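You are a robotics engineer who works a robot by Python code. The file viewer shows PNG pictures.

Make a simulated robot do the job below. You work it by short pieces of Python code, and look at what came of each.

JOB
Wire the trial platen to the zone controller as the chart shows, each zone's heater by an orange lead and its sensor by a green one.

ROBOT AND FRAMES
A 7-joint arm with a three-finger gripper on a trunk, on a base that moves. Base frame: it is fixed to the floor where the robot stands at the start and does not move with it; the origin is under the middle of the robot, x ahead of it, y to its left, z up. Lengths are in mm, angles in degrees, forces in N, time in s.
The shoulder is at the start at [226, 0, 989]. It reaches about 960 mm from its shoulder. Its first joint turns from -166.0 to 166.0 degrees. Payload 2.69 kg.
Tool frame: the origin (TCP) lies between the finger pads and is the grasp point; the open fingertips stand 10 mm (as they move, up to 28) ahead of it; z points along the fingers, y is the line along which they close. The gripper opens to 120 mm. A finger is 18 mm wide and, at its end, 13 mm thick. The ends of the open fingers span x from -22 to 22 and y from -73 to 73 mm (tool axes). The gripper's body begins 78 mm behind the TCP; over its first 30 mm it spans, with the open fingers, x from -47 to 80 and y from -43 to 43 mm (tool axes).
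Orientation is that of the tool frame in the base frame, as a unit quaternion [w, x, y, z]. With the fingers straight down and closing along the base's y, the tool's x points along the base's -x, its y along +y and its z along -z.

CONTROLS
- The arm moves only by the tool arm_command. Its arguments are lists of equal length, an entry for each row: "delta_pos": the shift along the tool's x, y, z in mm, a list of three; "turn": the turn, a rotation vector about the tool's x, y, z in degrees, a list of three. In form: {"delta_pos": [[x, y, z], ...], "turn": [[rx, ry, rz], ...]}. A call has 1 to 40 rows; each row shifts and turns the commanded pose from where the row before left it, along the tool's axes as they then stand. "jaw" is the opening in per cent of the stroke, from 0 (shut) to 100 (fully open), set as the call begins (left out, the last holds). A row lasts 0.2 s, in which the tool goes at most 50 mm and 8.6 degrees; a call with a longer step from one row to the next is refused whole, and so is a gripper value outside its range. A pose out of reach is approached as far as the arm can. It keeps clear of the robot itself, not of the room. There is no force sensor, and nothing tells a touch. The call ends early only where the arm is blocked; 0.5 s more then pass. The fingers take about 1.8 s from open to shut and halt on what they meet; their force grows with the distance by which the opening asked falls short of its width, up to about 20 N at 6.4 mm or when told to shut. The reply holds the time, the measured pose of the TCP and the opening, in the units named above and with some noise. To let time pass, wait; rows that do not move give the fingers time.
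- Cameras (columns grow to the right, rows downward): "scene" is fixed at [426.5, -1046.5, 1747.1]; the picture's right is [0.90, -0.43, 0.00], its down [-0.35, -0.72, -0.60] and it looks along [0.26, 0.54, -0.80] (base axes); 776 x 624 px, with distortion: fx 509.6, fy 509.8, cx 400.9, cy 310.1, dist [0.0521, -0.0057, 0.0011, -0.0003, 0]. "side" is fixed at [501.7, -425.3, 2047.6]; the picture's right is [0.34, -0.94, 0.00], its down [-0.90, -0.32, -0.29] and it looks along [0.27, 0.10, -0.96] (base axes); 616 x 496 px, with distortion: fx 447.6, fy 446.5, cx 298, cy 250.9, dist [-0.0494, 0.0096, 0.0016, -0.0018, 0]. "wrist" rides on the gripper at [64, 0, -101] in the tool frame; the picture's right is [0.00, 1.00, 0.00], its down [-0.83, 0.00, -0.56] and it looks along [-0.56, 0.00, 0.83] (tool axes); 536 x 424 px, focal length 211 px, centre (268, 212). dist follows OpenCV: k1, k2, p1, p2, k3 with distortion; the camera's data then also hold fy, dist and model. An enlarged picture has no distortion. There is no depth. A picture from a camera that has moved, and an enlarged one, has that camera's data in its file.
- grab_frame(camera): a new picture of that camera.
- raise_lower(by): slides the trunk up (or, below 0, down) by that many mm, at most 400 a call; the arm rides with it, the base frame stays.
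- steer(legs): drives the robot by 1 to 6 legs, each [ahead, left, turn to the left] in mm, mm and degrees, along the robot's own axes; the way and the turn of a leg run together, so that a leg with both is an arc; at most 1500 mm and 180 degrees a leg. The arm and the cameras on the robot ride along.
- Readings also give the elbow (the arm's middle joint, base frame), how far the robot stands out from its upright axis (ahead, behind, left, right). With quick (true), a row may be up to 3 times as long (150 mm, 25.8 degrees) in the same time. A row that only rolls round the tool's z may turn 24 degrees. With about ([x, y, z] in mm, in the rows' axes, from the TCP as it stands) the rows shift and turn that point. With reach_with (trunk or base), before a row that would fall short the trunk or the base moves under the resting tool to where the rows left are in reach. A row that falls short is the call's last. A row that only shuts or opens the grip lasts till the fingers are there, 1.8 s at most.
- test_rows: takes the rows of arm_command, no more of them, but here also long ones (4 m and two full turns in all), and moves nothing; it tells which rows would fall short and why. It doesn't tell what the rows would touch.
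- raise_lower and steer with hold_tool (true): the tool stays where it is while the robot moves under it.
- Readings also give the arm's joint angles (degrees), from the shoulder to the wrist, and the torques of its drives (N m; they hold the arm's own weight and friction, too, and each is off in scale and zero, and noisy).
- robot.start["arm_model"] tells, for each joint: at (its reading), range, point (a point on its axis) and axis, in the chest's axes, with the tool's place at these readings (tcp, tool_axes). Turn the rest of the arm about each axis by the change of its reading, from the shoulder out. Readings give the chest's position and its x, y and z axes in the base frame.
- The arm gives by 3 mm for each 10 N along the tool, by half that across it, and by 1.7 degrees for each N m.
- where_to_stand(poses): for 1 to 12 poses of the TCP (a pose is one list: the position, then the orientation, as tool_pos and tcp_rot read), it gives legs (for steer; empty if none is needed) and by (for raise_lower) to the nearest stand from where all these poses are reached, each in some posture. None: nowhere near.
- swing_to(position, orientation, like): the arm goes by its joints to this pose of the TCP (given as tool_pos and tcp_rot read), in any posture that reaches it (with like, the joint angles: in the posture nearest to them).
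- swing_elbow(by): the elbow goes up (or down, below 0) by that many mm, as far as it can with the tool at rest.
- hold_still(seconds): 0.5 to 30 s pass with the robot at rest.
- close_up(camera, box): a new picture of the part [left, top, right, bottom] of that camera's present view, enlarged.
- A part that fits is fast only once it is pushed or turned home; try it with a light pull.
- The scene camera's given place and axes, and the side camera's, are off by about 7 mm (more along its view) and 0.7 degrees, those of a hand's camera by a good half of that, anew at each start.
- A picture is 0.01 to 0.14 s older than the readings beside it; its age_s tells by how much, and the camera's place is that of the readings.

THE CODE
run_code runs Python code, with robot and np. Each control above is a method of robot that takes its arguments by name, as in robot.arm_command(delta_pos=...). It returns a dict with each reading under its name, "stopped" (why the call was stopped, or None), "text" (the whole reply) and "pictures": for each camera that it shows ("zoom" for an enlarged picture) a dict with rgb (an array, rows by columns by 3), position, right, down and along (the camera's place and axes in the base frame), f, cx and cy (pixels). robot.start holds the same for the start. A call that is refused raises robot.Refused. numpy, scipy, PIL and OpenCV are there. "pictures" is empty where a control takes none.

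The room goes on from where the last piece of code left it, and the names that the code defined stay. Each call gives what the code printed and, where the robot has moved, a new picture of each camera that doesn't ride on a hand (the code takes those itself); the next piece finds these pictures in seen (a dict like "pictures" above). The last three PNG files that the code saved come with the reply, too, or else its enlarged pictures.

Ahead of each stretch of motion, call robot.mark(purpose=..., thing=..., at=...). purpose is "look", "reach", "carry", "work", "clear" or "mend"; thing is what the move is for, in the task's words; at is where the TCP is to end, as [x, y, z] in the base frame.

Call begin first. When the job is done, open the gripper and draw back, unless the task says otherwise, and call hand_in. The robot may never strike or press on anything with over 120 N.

Request:
begin()

```text
The code runs in /workdir/runs/start0.
t: 0.0
tool_pos: [506.4, 143.5, 1059.4]
tcp_rot: [0.0, 0.0, 1.0, 0.0]
gripper_width: 120.0
joint angles: [-89.9, 108.1, 48.7, 116.3, 52.1, 115.2, 138.0]
joint torques: [-0.03, 9.52, -7.66, -4.52, -0.05, 0.11, -0.06]
elbow: [254.2, 336.3, 1122.4]
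trunk travel left (down, up): [-566.0, 47.0]
robot x, y, heading: [-0.8, -2.4, -0.1]
stands out: [559.0, 306.0, 409.0, 306.0]
chest position: [126.9, 0.3, 988.3]
chest axes: [[1.0, 0.0, 0.0], [0.0, 1.0, 0.0], [0.0, 0.0, 1.0]]
at 0 s; pictures: scene, side
```

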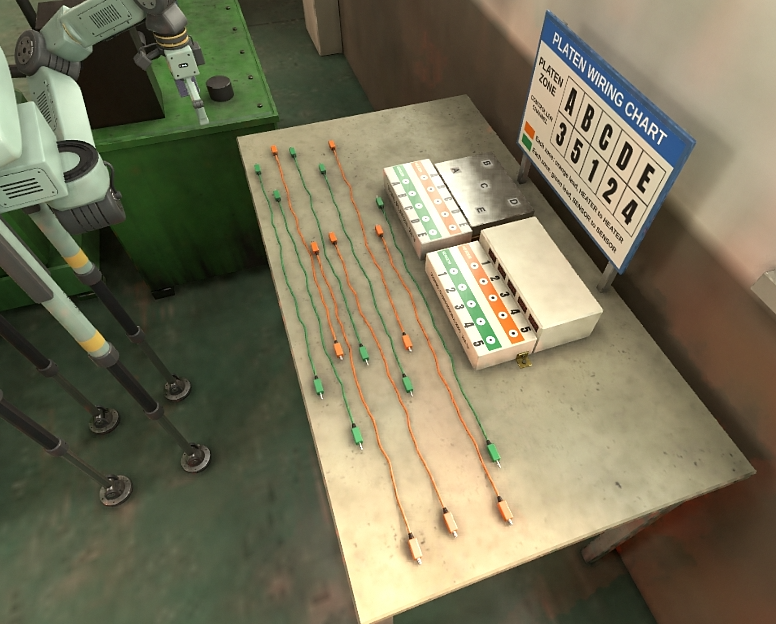

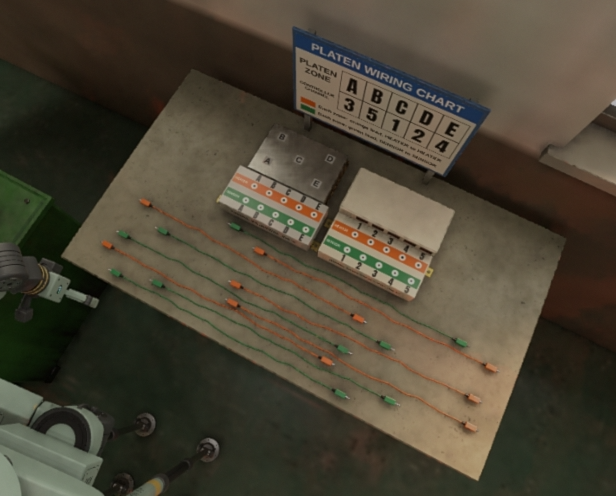

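```python
print(robot.start.keys())
for k,v in robot.start.items():
    if k not in ('pictures','text'): print(k, v)
for c,p in robot.start['pictures'].items():
    print(c,{k:(v if k!='rgb' else v.shape) for k,v in p.items()})
r=robot.close_up(camera='scene',box=[500,0,720,290])
r=robot.close_up(camera='scene',box=[370,140,550,280])
r=robot.close_up(camera='scene',box=[410,210,610,380])
```

```text
dict_keys(['stopped', 'text', 't', 'tool_pos', 'tcp_rot', 'gripper_width', 'joint angles', 'joint torques', 'elbow', 'trunk travel left (down, up)', 'robot x, y, heading', 'stands out', 'chest position', 'chest axes', 'pictures', 'arm_model'])
stopped None
t 0.0
tool_pos [506.4, 143.5, 1059.4]
tcp_rot [0.0, 0.0, 1.0, 0.0]
gripper_width 120.0
joint angles [-89.9, 108.1, 48.7, 116.3, 52.1, 115.2, 138.0]
joint torques [-0.03, 9.52, -7.66, -4.52, -0.05, 0.11, -0.06]
elbow [254.2, 336.3, 1122.4]
trunk travel left (down, up) [-566.0, 47.0]
robot x, y, heading [-0.8, -2.4, -0.1]
stands out [559.0, 306.0, 409.0, 306.0]
chest position [126.9, 0.3, 988.3]
chest axes [[1.0, 0.0, 0.0], [0.0, 1.0, 0.0], [0.0, 0.0, 1.0]]
arm_model {'at': [-89.87, 108.07, 48.67, 116.28, 52.1, 115.16, 137.98], 'range': [[-164.0, 164.0], [-66.0, 124.0], [-147.0, 147.0], [2.0, 147.0], [-164.0, 164.0], [-115.0, 115.0], [-172.0, 172.0]], 'point': [[100.0, 0.0, 100.0], [100.0, 0.0, 0.0], [100.2, 102.7, 33.5], [127.2, 335.0, 133.8], [216.5, 292.0, 202.4], [381.0, 143.6, 306.6], [381.0, 143.6, 236.6]], 'axis': [[0.0, 0.0, -1.0], [1.0, -0.0022, 0.0], [0.0021, 0.9507, 0.3101], [0.6609, 0.2314, -0.7139], [0.672, -0.6061, 0.4256], [0.6697, 0.7426, 0.0002], [0.0004, -0.0002, -1.0]], 'slides': [False, False, False, False, False, False, False], 'tcp': [381.1, 143.6, 71.2], 'tool_axes': [[-1.0, 0.0004, -0.0004], [0.0004,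 1.0, -0.0002], [0.0004, -0.0002, -1.0]]}
scene {'position': array([  426.5, -1046.5,  1747.1]), 'right': array([ 0.9007, -0.4345,  0.    ]), 'down': array([-0.349 , -0.7234, -0.5957]), 'along': array([ 0.2588,  0.5365, -0.8032]), 'f': 509.6, 'cx': 400.9, 'cy': 310.1, 'fy': 509.8, 'dist': array([ 0.0521, -0.0057,  0.0011, -0.0003,  0.    ]), 'model': 'radial', 'age_s': 0.033, 'rgb': (624, 776, 3)}
wrist {'position': array([ 441.8,  144.8, 1162.2]), 'right': array([-0.0048,  1.    ,  0.0011]), 'down': array([0.8311, 0.0034, 0.5562]), 'along': array([ 0.5562,  0.0037, -0.8311]), 'f': 210.6, 'cx': 268.0, 'cy': 212.0, 'age_s': 0.047, 'rgb': (424, 536, 3)}
side {'position': array([ 501.7, -425.3, 2047.6]), 'right': array([ 0.3371, -0.9415,  0.    ]), 'down': array([-0.9016, -0.3229, -0.2877]), 'along': array([ 0.2709,  0.097 , -0.9577]), 'f': 447.6, 'cx': 298.0, 'cy': 250.9, 'fy': 446.5, 'dist': array([-0.0494,  0.0096,  0.0016, -0.0018,  0.    ]), 'model': 'radial', 'age_s': 0.042, 'rgb': (496, 616, 3)}
at 0 s; pictures: 002_zoom.png, 003_zoom.png, 004_zoom.png
```

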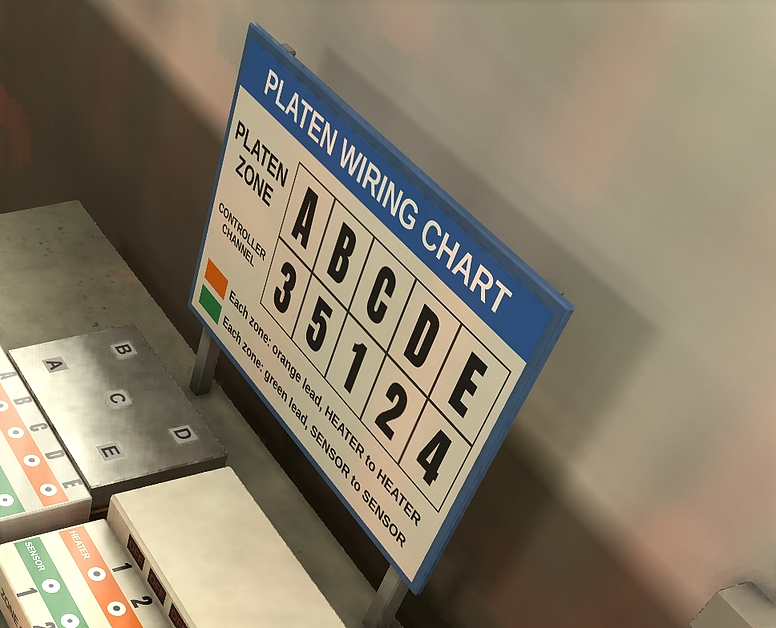

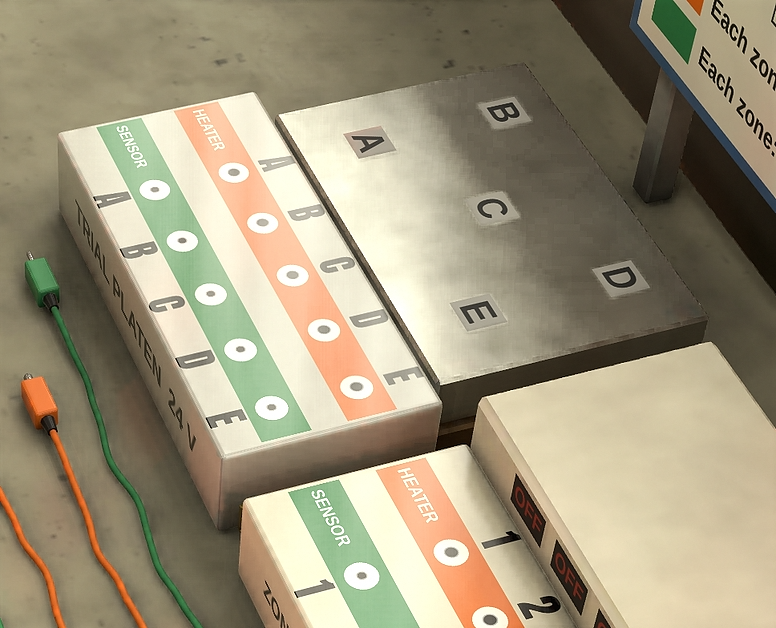

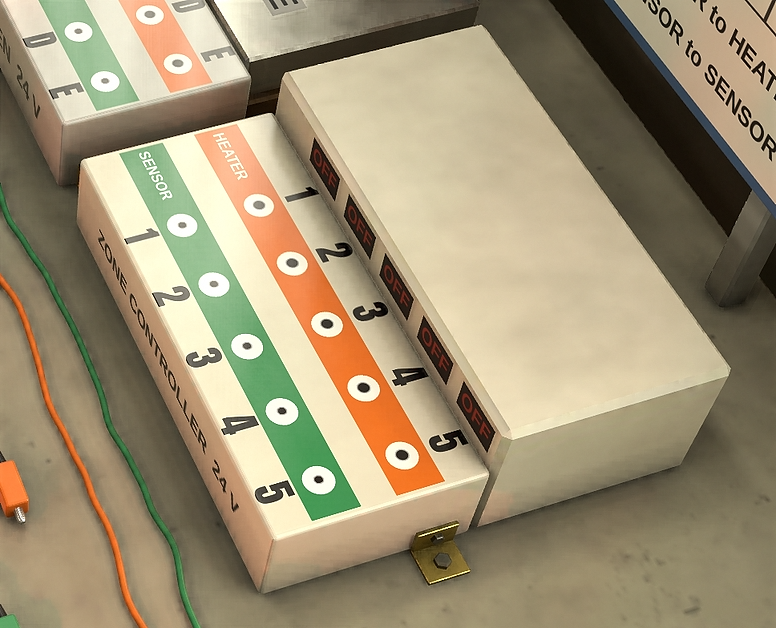

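```python
r1=robot.close_up(camera='scene',box=[390,420,540,580])
r2=robot.close_up(camera='scene',box=[300,320,430,460])
r3=robot.close_up(camera='scene',box=[240,130,400,260])
print({k:(v if k!='rgb' else v.shape) for k,v in r3['pictures']['zoom'].items()})
print(r3['text'])
```

```text
{'position': array([  426.5, -1046.5,  1747.1]), 'right': array([ 0.9007, -0.4345,  0.    ]), 'down': array([-0.349 , -0.7234, -0.5957]), 'along': array([ 0.2588,  0.5365, -0.8032]), 'f': 2477.5, 'cx': 779.0, 'cy': 870.9, 'age_s': 0.033, 'rgb': (628, 776, 3)}
4.86 times; it has an f, cx and cy of its own
at 0 s; pictures: 005_zoom.png, 006_zoom.png, 007_zoom.png
```

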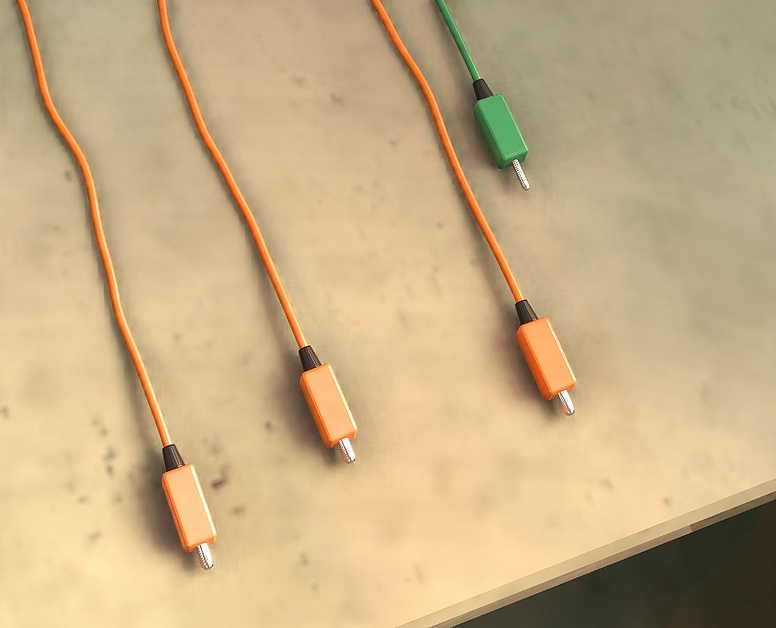

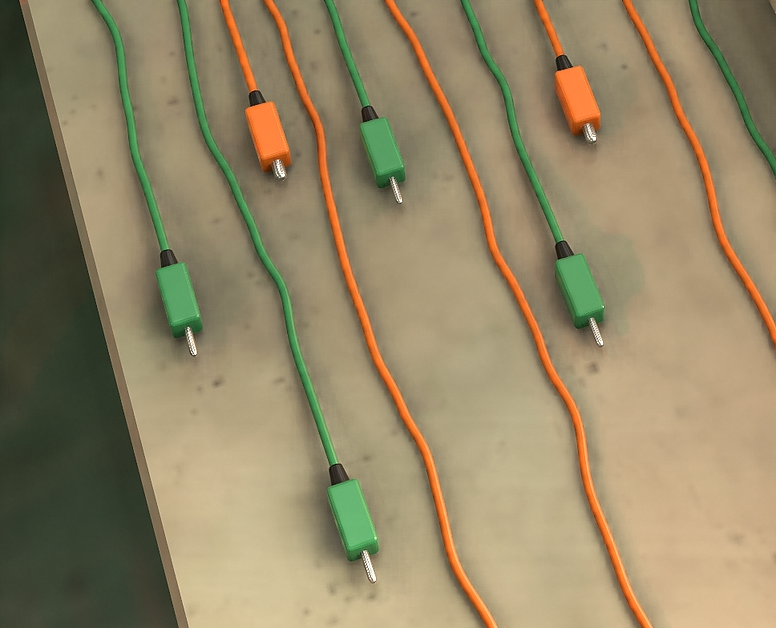

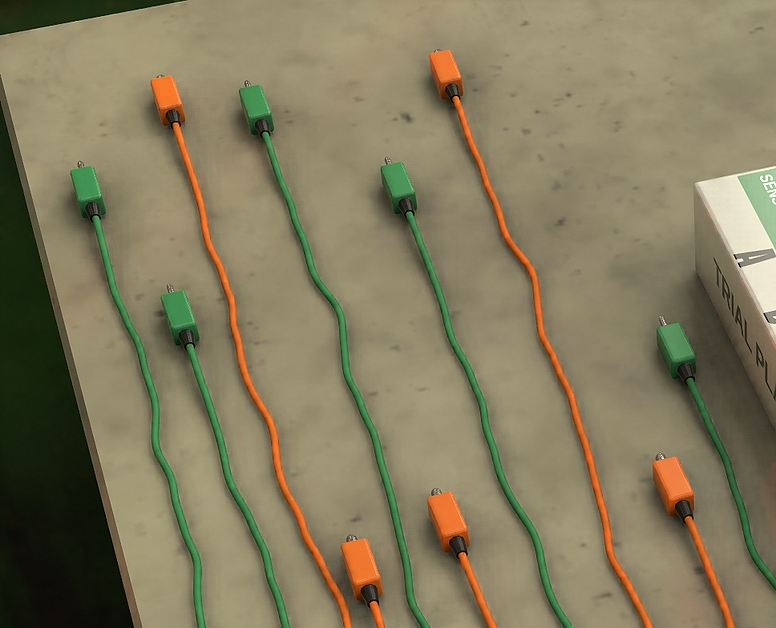

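```python
import cv2, pickle
from PIL import Image
from scipy.spatial.transform import Rotation as Rot
def save(img,name): Image.fromarray(np.ascontiguousarray(img)).save(name)
def zoom(cam,box):
    return robot.close_up(camera=cam,box=[int(b) for b in box])['pictures']['zoom']
def frame(cam): return robot.grab_frame(camera=cam)['pictures'][cam]
Z={}
Z['sd_pl']=zoom('side',[210,150,340,255])
Z['sd_ct']=zoom('side',[312,205,442,310])
w=frame('wrist')
save(Z['sd_pl']['rgb'],'a.png');save(Z['sd_ct']['rgb'],'b.png');save(w['rgb'],'c.png')
print(Z['sd_pl']['rgb'].shape)
```

```text
(500, 616, 3)
at 0 s; pictures: a.png, b.png, c.png
```

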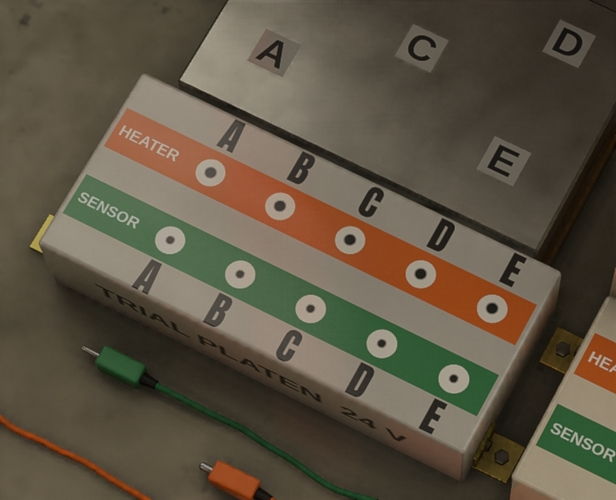

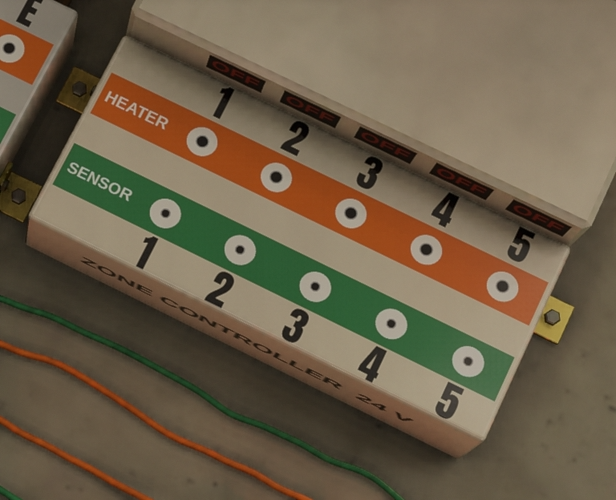

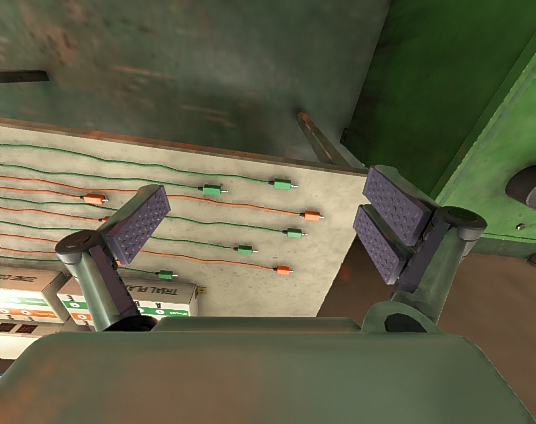

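```python
def ray(p,uv):
    u,v=uv
    if 'dist' in p and p.get('dist') is not None:
        K=np.array([[p['f'],0,p['cx']],[0,p.get('fy',p['f']),p['cy']],[0,0,1]])
        x,y=cv2.undistortPoints(np.array([[[u,v]]],float),K,np.array(p['dist'],float))[0,0]
    else:
        x=(u-p['cx'])/p['f']; y=(v-p['cy'])/p.get('fy',p['f'])
    d=x*np.array(p['right'])+y*np.array(p['down'])+np.array(p['along'])
    return np.array(p['position'],float), d/np.linalg.norm(d)
def proj(p,X):
    X=np.atleast_2d(X)-p['position']
    c=np.stack([X@p['right'],X@p['down'],X@p['along']],1)
    if 'dist' in p and p.get('dist') is not None:
        K=np.array([[p['f'],0,p['cx']],[0,p.get('fy',p['f']),p['cy']],[0,0,1]])
        return cv2.projectPoints(c,np.zeros(3),np.zeros(3),K,np.array(p['dist'],float))[0][:,0]
    return np.stack([p['f']*c[:,0]/c[:,2]+p['cx'],p['f']*c[:,1]/c[:,2]+p['cy']],1)
def tri(rays):
    A=np.zeros((3,3));b=np.zeros(3)
    for o,d in rays:
        M=np.eye(3)-np.outer(d,d);A+=M;b+=M@o
    X=np.linalg.solve(A,b)
    return X,[float(np.linalg.norm(np.cross(X-o,d))) for o,d in rays]
def onz(p,uv,z):
    o,d=ray(p,uv);return o+d*(z-o[2])/d[2]
np.set_printoptions(precision=1,suppress=True,linewidth=160)
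Z['sc_pl']=zoom('scene',[370,140,550,280])
Z['sc_ct']=zoom('scene',[410,210,610,380])
def refine_sock(img,uv,r=22):
    # centroid of the light ring (holes filled)
    u,v=int(uv[0]),int(uv[1])
    sub=img[v-r:v+r+1,u-r:u+r+1].astype(float)
    m=sub.min(2)
    return None
approx={'sd_pl':[(210,172),(280,206),(350,240),(421,274),(492,308),(170,240),(240,274),(310,309),(381,343),(453,378)],
'sd_ct':[(202,141),(276,177),(351,213),(426,249),(502,286),(165,213),(240,250),(315,286),(391,323),(467,361)],
'sc_pl':[(233,172),(262,222),(292,275),(324,329),(356,386),(154,189),(182,241),(210,293),(240,349),(272,407)],
'sc_ct':[(259,205),(292,263),(327,323),(363,387),(402,455),(182,226),(214,284),(247,346),(282,411),(318,479)]}
def dark_centroid(img,uv,r=8):
    u,v=int(round(uv[0])),int(round(uv[1]))
    for it in range(3):
        sub=img[v-r:v+r+1,u-r:u+r+1].astype(float).mean(2)
        yy,xx=np.mgrid[-r:r+1,-r:r+1]
        msk=xx**2+yy**2<=r*r
        hi=np.percentile(sub[msk],80);lo=sub[msk].min()
        wgt=np.clip((hi-sub)/(hi-lo)-0.3,0,1)*msk
        cu=u+(wgt*xx).sum()/wgt.sum();cv=v+(wgt*yy).sum()/wgt.sum()
        u,v=int(round(cu)),int(round(cv))
    return cu,cv
SUV={k:[dark_centroid(Z[k]['rgb'],uv,9) for uv in v] for k,v in approx.items()}
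names=['H'+c for c in 'ABCDE']+['S'+c for c in 'ABCDE']+['H'+c for c in '12345']+['S'+c for c in '12345']
S0={}
for i,n in enumerate(names):
    b='pl' if i<10 else 'ct'
    X,e=tri([ray(Z['sd_'+b],SUV['sd_'+b][i%10]),ray(Z['sc_'+b],SUV['sc_'+b][i%10])])
    S0[n]=X;print(n,X,np.round(e,1))
Z['sd_L']=zoom('side',[95,185,195,305])
Z['sd_M']=zoom('side',[205,210,305,320])
Z['sd_N']=zoom('side',[305,300,410,415])
Z['sd_R']=zoom('side',[420,325,520,445])
save(Z['sd_L']['rgb'],'a.png');save(Z['sd_M']['rgb'],'b.png');save(np.hstack([Z['sd_N']['rgb'],Z['sd_R']['rgb']]),'c.png')
```

```text
HA [ 948.9 -128.6  904.4] [13.4 13.4]
HB [ 943.6 -174.3  903. ] [13.1 13.1]
HC [ 938.5 -220.2  901.4] [12.6 12.6]
HD [ 933.4 -266.1  899.7] [12.1 12.1]
HE [ 928.  -312.2  898.3] [11.8 11.8]
SA [ 900.6 -121.9  904. ] [13.9 13.9]
SB [ 895.4 -167.6  902.4] [13.5 13.5]
SC [ 890.1 -213.5  900.8] [13. 13.]
SD [ 884.9 -259.5  899.2] [12.6 12.6]
SE [ 879.5 -305.6  897.7] [12.1 12.1]
H1 [ 914.2 -436.   893.7] [10.4 10.4]
H2 [ 908.9 -482.7  892.1] [10. 10.]
H3 [ 903.7 -529.5  890.4] [9.6 9.6]
H4 [ 898.4 -576.5  888.7] [9.1 9.1]
H5 [ 893.1 -623.6  887. ] [8.6 8.6]
S1 [ 865.3 -429.4  893.1] [10.9 10.9]
S2 [ 860.  -476.1  891.4] [10.5 10.5]
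S3 [ 854.8 -522.9  889.6] [10. 10.]
S4 [ 849.4 -569.9  887.9] [9.5 9.5]
S5 [ 844.  -617.1  886.2] [9.1 9.1]
at 0 s; pictures: a.png, b.png, c.png
```

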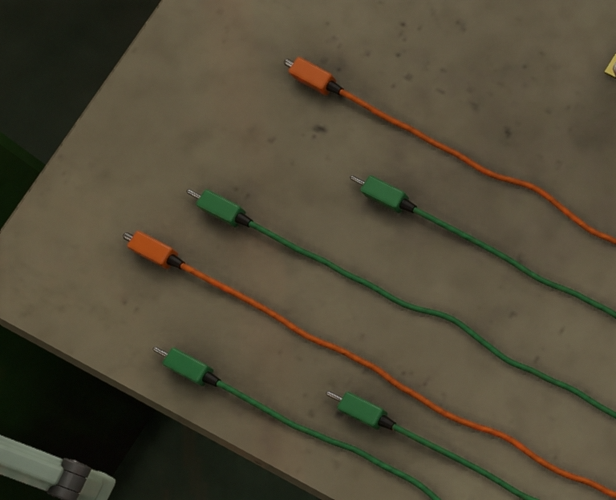

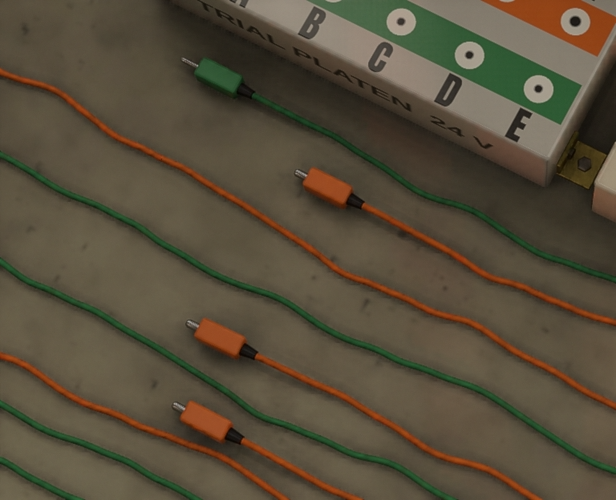

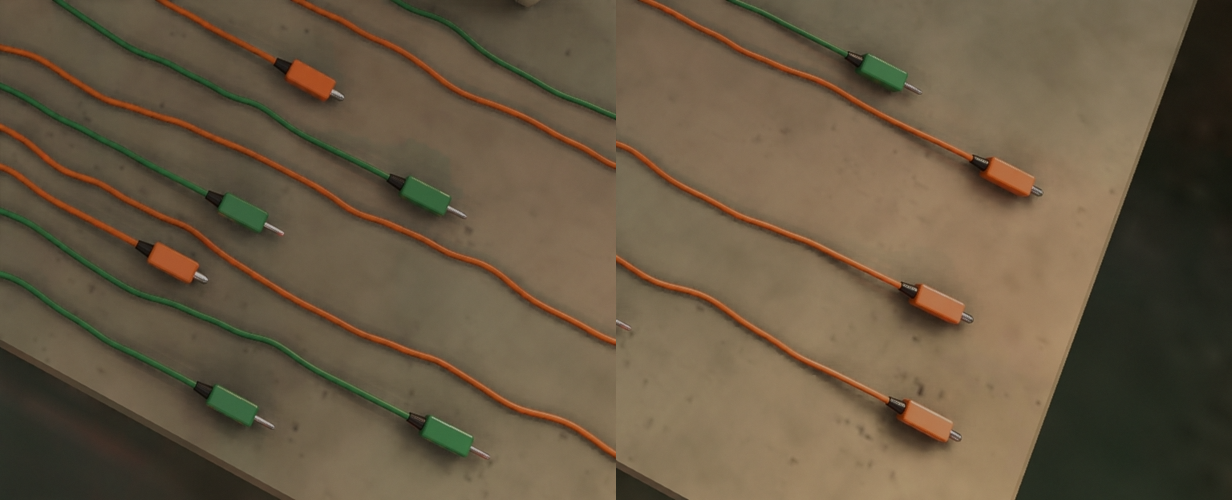

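```python
Z['sc_g']=zoom('scene',[110,10,240,135])
Z['sd_g']=zoom('side',[0,235,110,330])
Z['w0_a']=zoom('wrist',[190,160,380,310])
Z['w0_b']=zoom('wrist',[0,180,215,350])
save(np.hstack([Z['sc_g']['rgb'][:628],np.pad(Z['sd_g']['rgb'],((0,628-Z['sd_g']['rgb'].shape[0]),(0,0),(0,0)))]),'a.png')
save(Z['w0_a']['rgb'],'b.png');save(Z['w0_b']['rgb'],'c.png')
print(Z['w0_a']['rgb'].shape,Z['sc_g']['rgb'].shape,Z['sd_g']['rgb'].shape)
for i in range(6):
    r=robot.grab_frame(camera='wrist');p=r['pictures']['wrist']
    print(r.keys() if i==0 else '',p['position'].tolist(),p['along'].tolist(),p['right'].tolist())
print(r['text'])
```

```text
(424, 536, 3) (628, 776, 3) (500, 616, 3)
dict_keys(['stopped', 'text', 'taken', 'pictures']) [441.8, 144.8, 1162.2] [0.5562, 0.0037, -0.8311] [-0.0048, 1.0, 0.0011]
 [441.8, 144.8, 1162.2] [0.5562, 0.0037, -0.8311] [-0.0048, 1.0, 0.0011]
 [441.8, 144.8, 1162.2] [0.5562, 0.0037, -0.8311] [-0.0048, 1.0, 0.0011]
 [441.8, 144.8, 1162.2] [0.5562, 0.0037, -0.8311] [-0.0048, 1.0, 0.0011]
 [441.8, 144.8, 1162.2] [0.5562, 0.0037, -0.8311] [-0.0048, 1.0, 0.0011]
 [441.8, 144.8, 1162.2] [0.5562, 0.0037, -0.8311] [-0.0048, 1.0, 0.0011]
taken
at 0 s; pictures: a.png, b.png, c.png
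```

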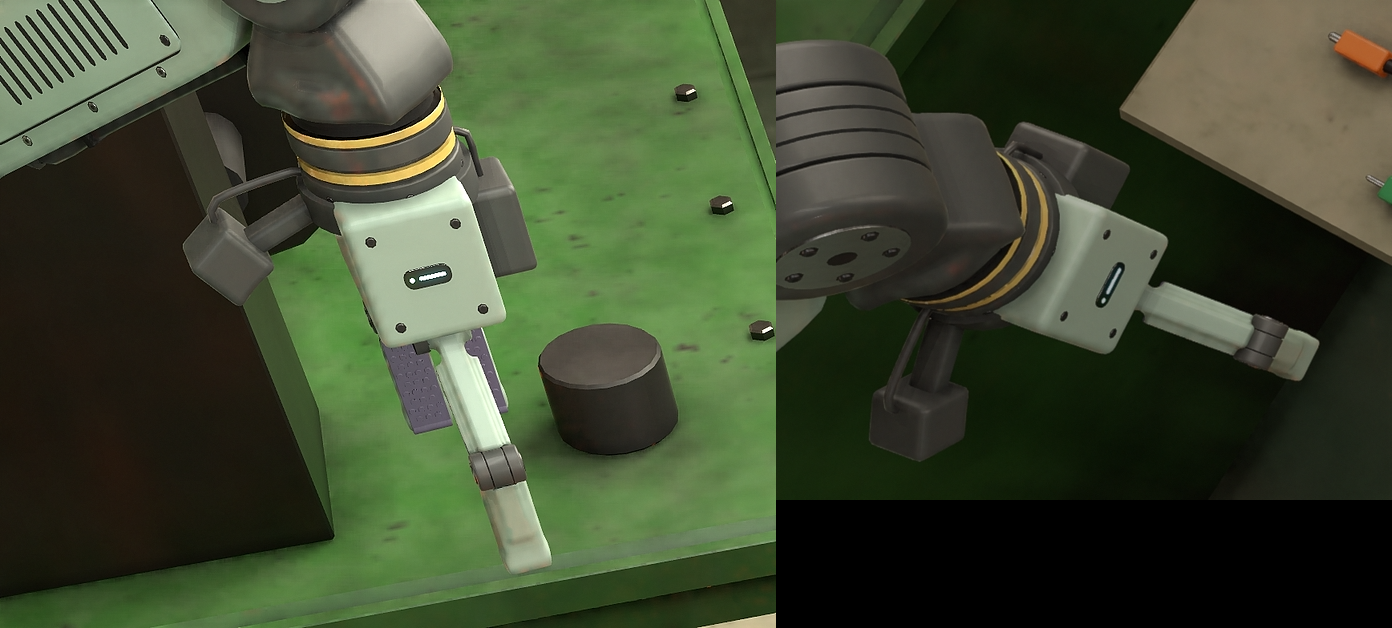

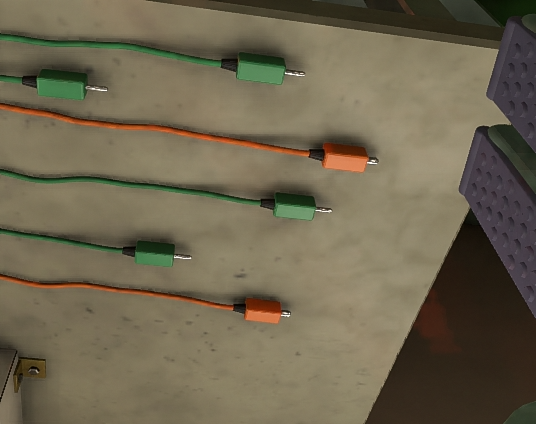

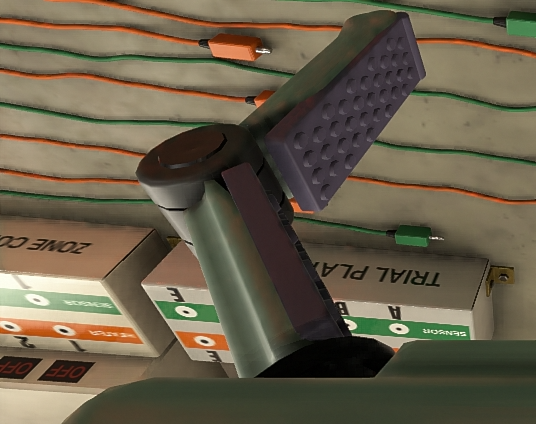

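```python
P0=robot.start['pictures']
# lead index 1 (nearest the boxes) .. 10 (nearest the robot); L = +y end, R = -y end
col={1:'g',2:'o',3:'o',4:'g',5:'o',6:'g',7:'o',8:'o',9:'g',10:'g'}
sc={'1L':(379,201),'2L':(379,230),'3L':(332,144),'4L':(322,168),'5L':(333,237),'6L':(293,151),'7L':(315,246),'8L':(274,150),'9L':(277,194),'10L':(258,169),
    '1R':(493,452),'2R':(505,510),'3R':(407,340),'4R':(408,382),'5R':(450,521),'6R':(364,352),'7R':(415,547),'8R':(338,349),'9R':(357,435),'10R':(319,385)}
sd={'1L':(234,226),'2L':(258,251),'3L':(145,202),'4L':(162,231),'5L':(235,284),'6L':(123,234),'7L':(231,302),'8L':(107,244),'9L':(157,283),'10L':(115,272),
    '1R':(462,342),'2R':(491,368),'3R':(358,318),'4R':(385,346),'5R':(474,399),'6R':(343,349),'7R':(471,427),'8R':(326,361),'9R':(390,400),'10R':(341,394)}
def cmask(img,c):
    hsv=cv2.cvtColor(img,cv2.COLOR_RGB2HSV).astype(int)
    r,g,b=[img[...,i].astype(float) for i in range(3)]
    if c=='g': return (g-r)/(g+r+1)>0.09
    return (r-g)/(g+r+1)>0.14
def body_mask(p,c,uv,k):
    m=cmask(p['rgb'],c).astype(np.uint8)
    m=cv2.morphologyEx(m,cv2.MORPH_CLOSE,np.ones((3,3),np.uint8))
    m=cv2.morphologyEx(m,cv2.MORPH_OPEN,cv2.getStructuringElement(cv2.MORPH_ELLIPSE,(k,k)))
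    n,lab,st,cen=cv2.connectedComponentsWithStats(m)
    if n<2: return None,None
    i=1+np.argmin(np.linalg.norm(cen[1:]-uv,axis=1))
    pts=np.argwhere(lab==i)[:,::-1]
    h=cv2.convexHull(pts.astype(np.int32));M=cv2.moments(h)
    return (M['m10']/M['m00'],M['m01']/M['m00']),h
PZ={};tiles=[]
for cam,D,hw in (('scene',sc,(64,52)),('side',sd,(51,41))):
    row=[]
    for n,uv in D.items():
        p=zoom(cam,[uv[0]-hw[0],uv[1]-hw[1],uv[0]+hw[0],uv[1]+hw[1]])
        o,d=ray(P0[cam],uv);g=proj(p,o+1000*d)[0]
        c,h=body_mask(p,col[int(n[:-1])],g,13)
        PZ[cam,n]=(p,c,h)
        im=p['rgb'].copy();cv2.polylines(im,[h],True,(255,255,255),1)
        u,v=int(c[0]),int(c[1]);row.append(im[v-90:v+90,u-70:u+70] if cam=='scene' else im[v-45:v+45,u-70:u+70])
    tiles+= [np.hstack(row[:10]),np.hstack(row[10:])]
save(np.vstack(tiles),'a.png')
```

```text
at 0 s; pictures: a.png
```

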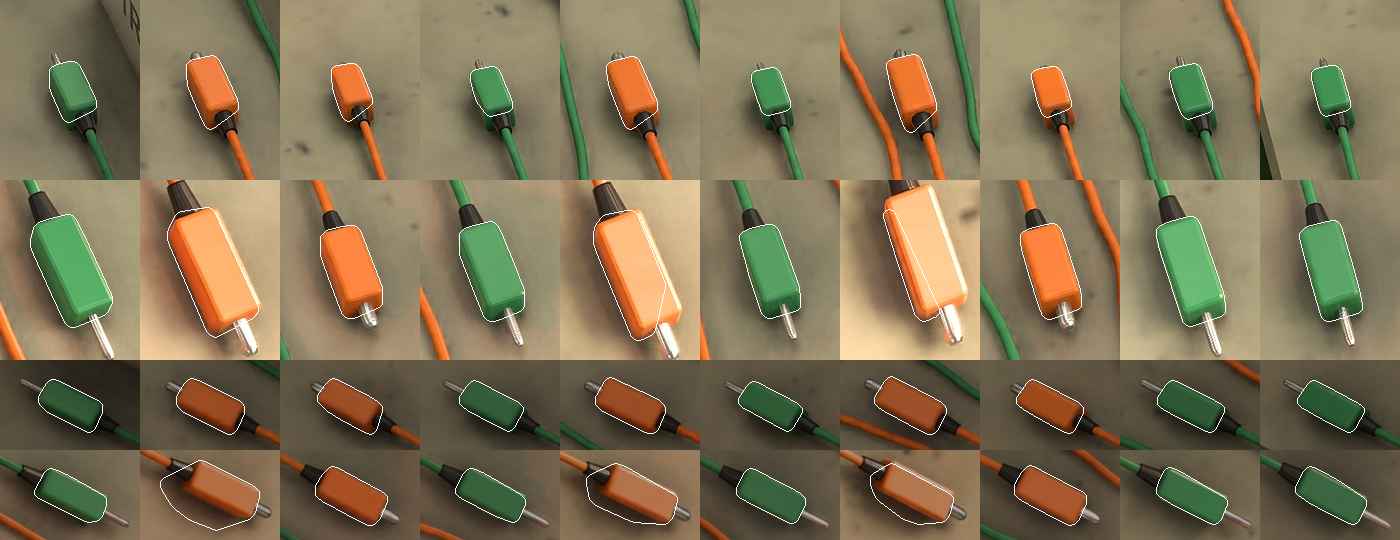

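```python
def crop(p,uv,r,s=1):
    u,v=int(round(uv[0])),int(round(uv[1]))
    im=cv2.copyMakeBorder(p['rgb'],r,r,r,r,cv2.BORDER_CONSTANT)[v:v+2*r,u:u+2*r]
    return cv2.resize(im,None,fx=s,fy=s,interpolation=cv2.INTER_CUBIC) if s!=1 else im.copy()
def zoom_at(cam,uv,base=None):
    W,H={'scene':(776,624),'side':(616,496),'wrist':(536,424)}[cam]
    w,h=W/6,H/6
    l=min(max(uv[0]-w/2,0),W-w);t=min(max(uv[1]-h/2,0),H-h)
    return zoom(cam,[l,t,np.ceil(l+w),np.ceil(t+h)])
corn={'scene':{'NL':(237,137),'FL':(467,95),'FR':(755,474),'NR':(361,622)},'side':{'NL':(62,255),'FL':(191,69),'FR':(566,239),'NR':(478,480)}}
CZ={};rows=[]
for cam in corn:
    row=[]
    for n,uv in corn[cam].items():
        p=zoom_at(cam,uv);o,d=ray(P0[cam],uv);g=np.round(proj(p,o+1000*d)[0]).astype(int)
        CZ[cam,n]=(p,g);im=crop(p,g,40,4)
        for k in range(0,320,40): im[k,::4]=255;im[::4,k]=255
        row.append(im)
    rows.append(np.hstack(row))
save(np.vstack(rows),'a.png')
Z['w0_c']=zoom('wrist',[140,260,230,331]);Z['w0_d']=zoom('wrist',[0,265,90,336])
save(np.hstack([Z['w0_c']['rgb'],Z['w0_d']['rgb']]),'b.png')
Z['w0_e']=zoom('wrist',[255,165,345,236]);Z['w0_f']=zoom('wrist',[220,220,310,291])
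save(np.hstack([Z['w0_e']['rgb'],Z['w0_f']['rgb']]),'c.png')
```

```text
at 0 s; pictures: a.png, b.png, c.png
```

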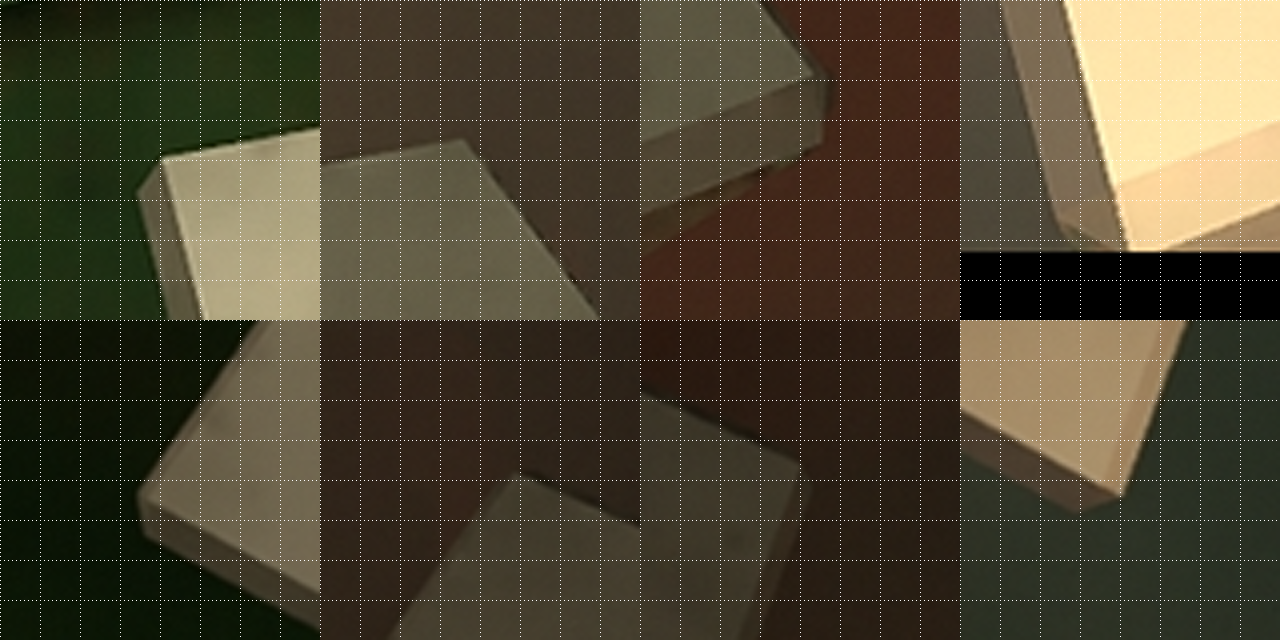

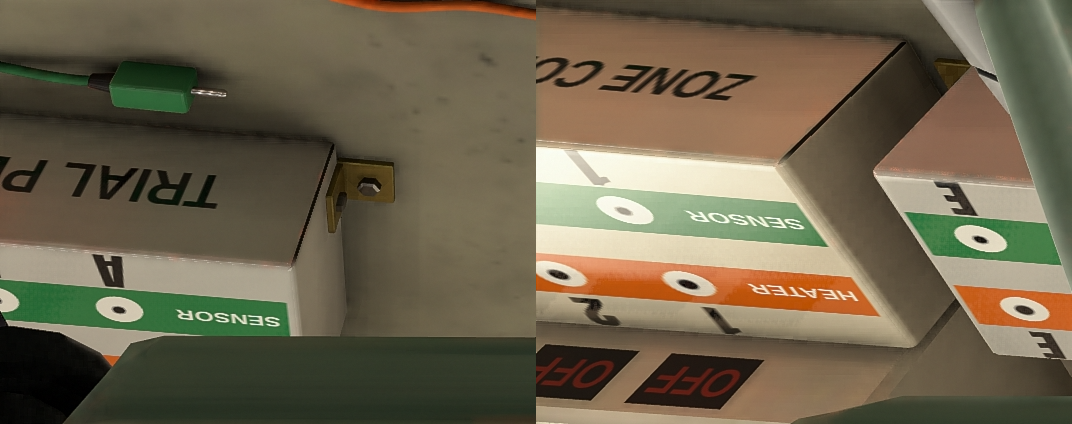

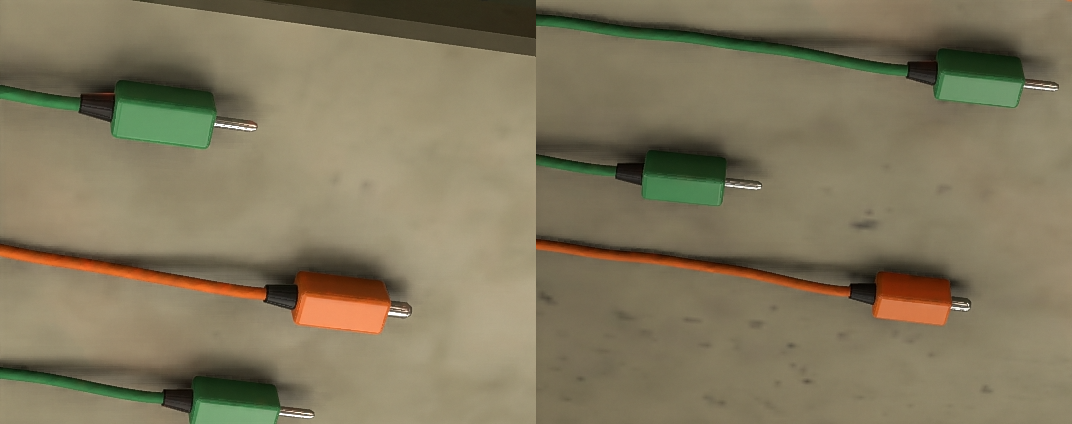

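```python
from scipy.optimize import least_squares
def camR(p): 
    R=np.stack([p['right'],p['down'],p['along']],1).astype(float)
    U,_,Vt=np.linalg.svd(R);return U@Vt
OBS=[]  # (camera, view id, R, t, normalized xy, point name, sigma(rad))
def addobs(cam,view,p,uv,name,sig_px):
    OBS.append((cam,view,camR(p),np.array(p['position'],float),np.array([(uv[0]-p['cx'])/p['f'],(uv[1]-p['cy'])/p['f']]),name,sig_px/p['f']))
for i,n in enumerate(names):
    b='pl' if i<10 else 'ct'
    addobs('side',None,Z['sd_'+b],SUV['sd_'+b][i%10],n,0.5);addobs('scene',None,Z['sc_'+b],SUV['sc_'+b][i%10],n,0.5)
cc={('scene','NL'):(162,158),('scene','FL'):(465-320,138),('scene','FR'):(815-640,75),('scene','NR'):(1113-960,188),('side','NL'):(148,493-320),('side','FL'):(522-320,472-320),('side','FR'):(800-640,464-320),('side','NR'):(1110-960,490-320)}
for (cam,n),xy in cc.items():
    p,g=CZ[cam,n];addobs(cam,None,p,(g[0]-40+(xy[0]+.5)/4-.5,g[1]-40+(xy[1]+.5)/4-.5),'T'+n,2)
for n in sc:
    if n in('2R','5R','7R'):continue
    addobs('side',None,PZ['side',n][0],PZ['side',n][1],n,1.2)
    addobs('scene',None,PZ['scene',n][0],PZ['scene',n][1],n,1.5 if n[-1]=='R' else 4)
for key,n,uv in [('w0_c','SA',(119,310)),('w0_d','S1',(624-536,210)),('w0_d','H1',(688-536,283)),('w0_d','H2',(561-536,274)),('w0_d','SE',(980-536,239)),('w0_d','HE',(1024-536,309))]:
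    addobs('wrist',0,Z[key],dark_centroid(Z[key]['rgb'],uv,7),n,0.6)
for key,n,uv in [('w0_c','1L',(153,87)),('w0_e','10L',(164,114)),('w0_e','8L',(341,303)),('w0_f','6L',(980-536,77)),('w0_f','4L',(684-536,178)),('w0_f','3L',(912-536,298)),('w0_a','9L',(62,84))]:
    c,h=body_mask(Z[key],col[int(n[:-1])],np.array(uv),13);addobs('wrist',0,Z[key],c,n,1.2)
G={'scene':np.zeros(6),'side':np.zeros(6),'wrist':np.zeros(6),'pl':np.array([900,-122,895,-6.5,46,48.]),'ct':np.array([865,-429,895,-6.5,46,48.]),'zp':np.array([850.]),'zt':np.array([842.])}
for n in sc: G[n]=onz(P0['side'],sd[n],850)[:2]
for n in corn['side']: G['T'+n]=onz(P0['side'],corn['side'][n],842)[:2]
def point(G,n):
    if n in names:
        b=G['pl'] if n[1] in 'ABCDE' else G['ct'];k='ABCDE12345'.index(n[1])%5
        a=np.radians(b[3]);ex=np.array([np.cos(a),np.sin(a),0]);ey=np.array([-np.sin(a),np.cos(a),0])
        return b[:3]-k*b[4]*ey+(n[0]=='H')*b[5]*ex
    if n[0]=='T': return np.r_[G[n],G['zt']]
    if len(G[n])==3: return G[n]
    return np.r_[G[n],G['zp']]
def corr(G,cam,view,R,t):
    if view is not None and ('v',view) in G:
        d=G['v',view];t=t+R@d[:3];R=R@Rot.from_rotvec(np.radians(d[3:])).as_matrix()
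    d=G[cam];return R@Rot.from_rotvec(np.radians(d[3:])).as_matrix(),t+R@d[:3]
VS=(0.5,0.15)
def BA(verbose=True):
    for o in OBS:
        if o[1] is not None and ('v',o[1]) not in G: G['v',o[1]]=np.zeros(6)
    keys=list(G);sz=np.cumsum([0]+[len(G[k]) for k in keys])
    groups={}
    for i,o in enumerate(OBS): groups.setdefault((o[0],o[1]),[]).append(i)
    XY=np.array([o[4] for o in OBS]);SG=np.array([o[6] for o in OBS]);pn=sorted({o[5] for o in OBS})
    def res(x):
        g={k:x[sz[i]:sz[i+1]] for i,k in enumerate(keys)}
        pts={n:point(g,n) for n in pn};r=np.zeros((len(OBS),2))
        for (cam,view),idx in groups.items():
            o=OBS[idx[0]];R,t=corr(g,cam,view,o[2],o[3])
            c=(np.array([pts[OBS[i][5]] for i in idx])-t)@R
            r[idx]=(c[:,:2]/c[:,2:]-XY[idx])/SG[idx,None]
        r=r.ravel();r=np.sign(r)*np.sqrt(2*4*(np.sqrt(1+r*r/4)-1))
        pr=[g['scene']/[5,5,8,.5,.5,.5],g['side']/[5,5,8,.5,.5,.5],g['wrist']/[2.5,2.5,4,.3,.3,.3]]
        pr+=[g[k]/np.repeat(VS,3) for k in keys if isinstance(k,tuple)]
        return np.concatenate([r]+pr)
    s=least_squares(res,np.concatenate([G[k] for k in keys]),method='lm')
    C=np.linalg.pinv(s.jac.T@s.jac);sdv=np.sqrt(np.diag(C))
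    for i,k in enumerate(keys):
        G[k]=s.x[sz[i]:sz[i+1]]
        if verbose and (k in('scene','side','wrist','pl','ct','zp','zt') or isinstance(k,tuple)): print(k,np.round(G[k],2).tolist(),'+-',np.round(sdv[sz[i]:sz[i+1]],2).tolist())
    r=s.fun[:2*len(OBS)].reshape(-1,2)
    print('rms',np.sqrt((r**2).mean()),[(OBS[i][0],OBS[i][1],OBS[i][5],np.round(r[i],1).tolist()) for i in np.argsort(-np.abs(r).max(1))[:5]])
BA()
def fix(p,cam,view=None):
    q=dict(p);R,t=corr(G,cam,view,camR(p),np.array(p['position'],float))
    q['position']=t;q['right'],q['down'],q['along']=R.T;return q
for n in sc:
    if n in('2R','5R','7R'): G[n]=onz(fix(P0['side'],'side'),sd[n],G['zp'][0])[:2]
for i in range(1,11): print(i,col[i],G[f'{i}L'],G[f'{i}R'],np.linalg.norm(G[f'{i}L']-G[f'{i}R']))
for n in corn['side']: print(n,G['T'+n])
```

```text
code8:58: RuntimeWarning: invalid value encountered in sqrt
  C=np.linalg.pinv(s.jac.T@s.jac);sdv=np.sqrt(np.diag(C))
scene [2.79, 1.71, 16.19, 0.08, 0.98, 0.48] +- [3.69, 3.34, 5.25, 0.07, 0.13, 0.17]
side [0.8, 0.53, -12.09, -0.05, -0.21, -0.05] +- [3.16, 3.24, 4.69, 0.14, 0.12, 0.18]
wrist [0.11, -0.19, -1.66, 0.01, -0.07, -0.17] +- [2.39, 2.29, 3.34, 0.18, 0.17, 0.19]
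pl [922.36, -111.75, 877.5, -7.71, 48.18, 50.18] +- [3.4, 2.7, 3.73, 0.2, 0.23, 0.28]
ct [879.17, -430.08, 877.64, -7.69, 48.15, 50.24] +- [3.31, 3.09, 3.74, 0.2, 0.23, 0.28]
zp [824.61] +- [3.88]
zt [816.79] +- [4.12]
('v', 0) [0.0, -0.01, -0.03, 0.0, -0.02, -0.04] +- [0.5, 0.5, 0.5, 0.14, 0.14, 0.14]
rms 0.28421137719496725 [('scene', None, '4L', [0.1, 1.1]), ('scene', None, '9L', [0.2, 1.0]), ('wrist', 0, 'SA', [-1.0, -0.1]), ('scene', None, '6L', [0.1, 1.0]), ('wrist', 0, 'H1', [0.8, 0.5])]
1 g [ 851.7 -100.4] [ 748.8 -806.1] 713.1384511399821
2 o [ 806.  -193.8] [ 710.2 -900.9] 713.5282409211144
3 o [832.4 182.5] [ 717.1 -521.3] 713.1859631206954
4 g [767.9  95.4] [ 672.2 -611.5] 713.420837395134
5 o [ 692.1 -166.2] [ 616.8 -876.2] 714.030426214192
6 g [719.4 200.7] [ 623.7 -506.7] 713.846606723689
7 o [ 640.7 -178. ] [ 545.9 -885.9] 714.2251045078357
8 o [675.1 232.1] [ 579.4 -475.3] 713.8151060090648
9 g [619.8  43.8] [ 538.8 -665. ] 713.4297709108527
10 g [607.4 170.9] [ 511.5 -536.5] 713.8414874460268
NL [600.2 348.7]
FL [1328.7  250.3]
FR [ 1154.7 -1034.8]
NR [ 425.8 -936.3]
at 0 s; pictures: none, as the robot has not moved
```

```python
from scipy.ndimage import map_coordinates, gaussian_filter
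from scipy.spatial import ConvexHull
# plug frame: origin at body centre, e0 toward the pin, e1 sideways, e2 up (when lying)
def fib(n):
    i=np.arange(n)+.5;ph=np.arccos(1-2*i/n);th=np.pi*(1+5**.5)*i
    return np.stack([np.cos(th)*np.sin(ph),np.sin(th)*np.sin(ph),np.cos(ph)],1)
def body_pts(L,W,r,H=None):
    H=H or W
    d=fib(300);d=np.vstack([d]+[np.roll(np.stack([np.cos(a),np.sin(a),1e-6*s+0*a],1),k,1) for k in range(3) for s in(-1,1) for a in [np.linspace(0.01,2*np.pi,24,endpoint=False)]])
    return np.sign(d)*(np.array([L,W,H])/2-r)+r*d
def cyl(s0,s1,r0,r1=None,n=24):
    r1=r1 or r0;a=np.linspace(0,2*np.pi,n,endpoint=False)
    return np.vstack([np.stack([0*a+s,r*np.cos(a),r*np.sin(a)],1) for s,r in((s0,r0),(s1,r1))])
def hull2(uv): return uv[ConvexHull(uv).vertices]
def draw_poly(im,uv,c,s=1,off=(0,0),closed=True):
    cv2.polylines(im,[np.round(((np.array(uv)-off+.5)*s-.5)*16).astype(np.int32)],closed,c,1,cv2.LINE_AA,4)
DIM=dict(L=34,W=16,r=1.5,g=(15,2),o=(9,3),rel=(11,4.5,3))
def plug_parts(c):
    L=DIM['L'];pl,pr=DIM[c]
    return [body_pts(L,DIM['W'],DIM['r']),np.vstack([cyl(L/2,L/2+pl-pr*.8,pr),cyl(L/2,L/2+pl,pr*.4)]),cyl(-L/2,-L/2-DIM['rel'][0],DIM['rel'][1],DIM['rel'][2])]
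def overlay(p,T,c,r=90,s=2):
    R,t=T;g=np.round(proj(p,t)[0]).astype(int);im=crop(p,g,r,s)
    for P in plug_parts(c): draw_poly(im,hull2(proj(p,P@R.T+t)),(0,255,255),s,g-r)
    return im
def lying(x,y,z,yaw):
    return Rot.from_euler('z',yaw,degrees=True).as_matrix(),np.array([x,y,z])
def edge_pts(p,P,step=3,rng=6,excl=None,sig=1.0):
    """outline samples of the projected convex part; returns (3D point idx pair, frac, normal, measured image point, weight)"""
    uv=proj(p,P);hv=ConvexHull(uv).vertices;img=p.setdefault('_sm',None)
    if img is None: img=p['_sm']=gaussian_filter(p['rgb'].astype(float),(sig,sig,0))
    out=[];acc=0
    for a,b in zip(hv,np.roll(hv,-1)):
        e=uv[b]-uv[a];l=np.linalg.norm(e)
        if l<6: continue
        n=np.array([e[1],-e[0]])/l
        for f in np.arange(step/2,l,step)/l:
            q=uv[a]+f*e
            if not(rng+1<q[0]<img.shape[1]-rng-2 and rng+1<q[1]<img.shape[0]-rng-2):continue
            if excl is not None and excl(q): continue
            out.append((a,b,f,n,q))
    if not out: return None
    ts=np.arange(-rng,rng+.01,.25);Q=np.array([o[4] for o in out]);N=np.array([o[3] for o in out])
    S=Q[:,None]+ts[None,:,None]*N[:,None]
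    I=np.stack([map_coordinates(img[...,k],[S[...,1],S[...,0]],order=1) for k in range(3)],-1)
    return out,ts,I,Q,N
def chroma(I,c):
    r,g,b=I[...,0],I[...,1],I[...,2]
    return ((g-r) if c=='g' else (r-g))/(r+g+20)
def fit_body(views,c,model,x0,prior=None,rngs=(7,4,3),verbose=False):
    """model(x)->body points in the base frame and the (R,t) of the plug"""
    x=np.array(x0,float)
    for rng in rngs:
        P,T=model(x);data=[]
        for p in views:
            ex=[hull2(proj(p,Pp@T[0].T+T[1])).astype(np.float32) for Pp in plug_parts(c)[1:]]+[np.float32(e) for e in p.get('excl',[])]
            e=edge_pts(p,P,rng=rng*p.get('rs',1),step=3*p.get('rs',1),excl=lambda q:any(cv2.pointPolygonTest(h,(float(q[0]),float(q[1])),True)>-3 for h in ex))
            if e is None: continue
            out,ts,I,Q,N=e
            ch=chroma(I,c);gr=-np.gradient(ch,axis=1)*4;k=gr.argmax(1);gm=gr.max(1)
            # refine on the colour gradient next to the chroma edge
            cg=np.linalg.norm(np.gradient(I,axis=1),axis=2)
            tt=np.array([ts[max(kk-5,0)+cg[i,max(kk-5,0):kk+6].argmax()] for i,kk in enumerate(k)])
            ok=(gm>0.02)&(k>0)&(k<len(ts)-1)
            data.append((p,np.array([o[0] for o in out])[ok],np.array([o[1] for o in out])[ok],np.array([o[2] for o in out])[ok],N[ok],(Q+tt[:,None]*N)[ok]))
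        def res(xx):
            P,_=model(xx);r=[]
            for p,a,b,f,N,M in data:
                if len(a)==0: continue
                uv=proj(p,P);r.append((((1-f[:,None])*uv[a]+f[:,None]*uv[b]-M)*N).sum(1)/p.get('rs',1))
            if prior is not None: r.append(prior(xx))
            return np.concatenate(r)
        s=least_squares(res,x,loss='soft_l1',f_scale=0.7,diff_step=None);x=s.x
    return x,float(np.median(np.abs(s.fun))),len(s.fun)
ims=[]
for n,key in (('10L','w0_e'),('8L','w0_e'),('6L','w0_f'),('3L','w0_f'),('10R',None),('8R',None),('9R',None)):
    c=col[int(n[:-1])]
    views=[fix(PZ['side',n][0],'side'),fix(PZ['scene',n][0],'scene')]+([fix(Z[key],'wrist',0)] if key else [])
    def model(x):
        T=lying(*x[:4]);return body_pts(x[4],x[5],1.5,x[6])@T[0].T+T[1],T
    x,e,k=fit_body(views,c,model,[*G[n],G['zp'][0],82.3 if n[-1]=='L' else -97.7,34,16,16])
    print(n,np.round(x,2).tolist(),e,k)
    if n in('10L','8L','10R','8R'): ims.append([overlay(v,lying(*x[:4]),c,90,2) for v in views])
save(np.vstack([np.hstack(ims[0]+ims[2][1:]),np.hstack(ims[1]+ims[3][1:])]),'a.png')
```

```text
10L [607.13, 169.1, 824.79, 82.58, 25.95, 13.36, 14.27] 0.35625095514819055 143
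8L [675.04, 231.39, 824.83, 82.02, 29.07, 13.64, 13.69] 0.2574793623305006 136
6L [720.78, 206.88, 823.56, 82.04, 42.97, 12.41, 14.68] 0.2752817038324437 142
3L [832.76, 182.32, 824.3, 80.48, 29.72, 13.61, 13.59] 0.24613659273029145 136
10R [507.24, -564.03, 864.08, -96.14, 13.42, 13.0, -15.45] 0.31915222115644815 100
8R [579.56, -475.05, 823.86, -97.74, 30.12, 13.84, 13.22] 0.2199964734866916 115
9R [5616.49, 41468.67, 787.68, -96.87, 85008.95, -28.13, 681.61] 0.2689019611295933 58
at 0 s; pictures: a.png
```

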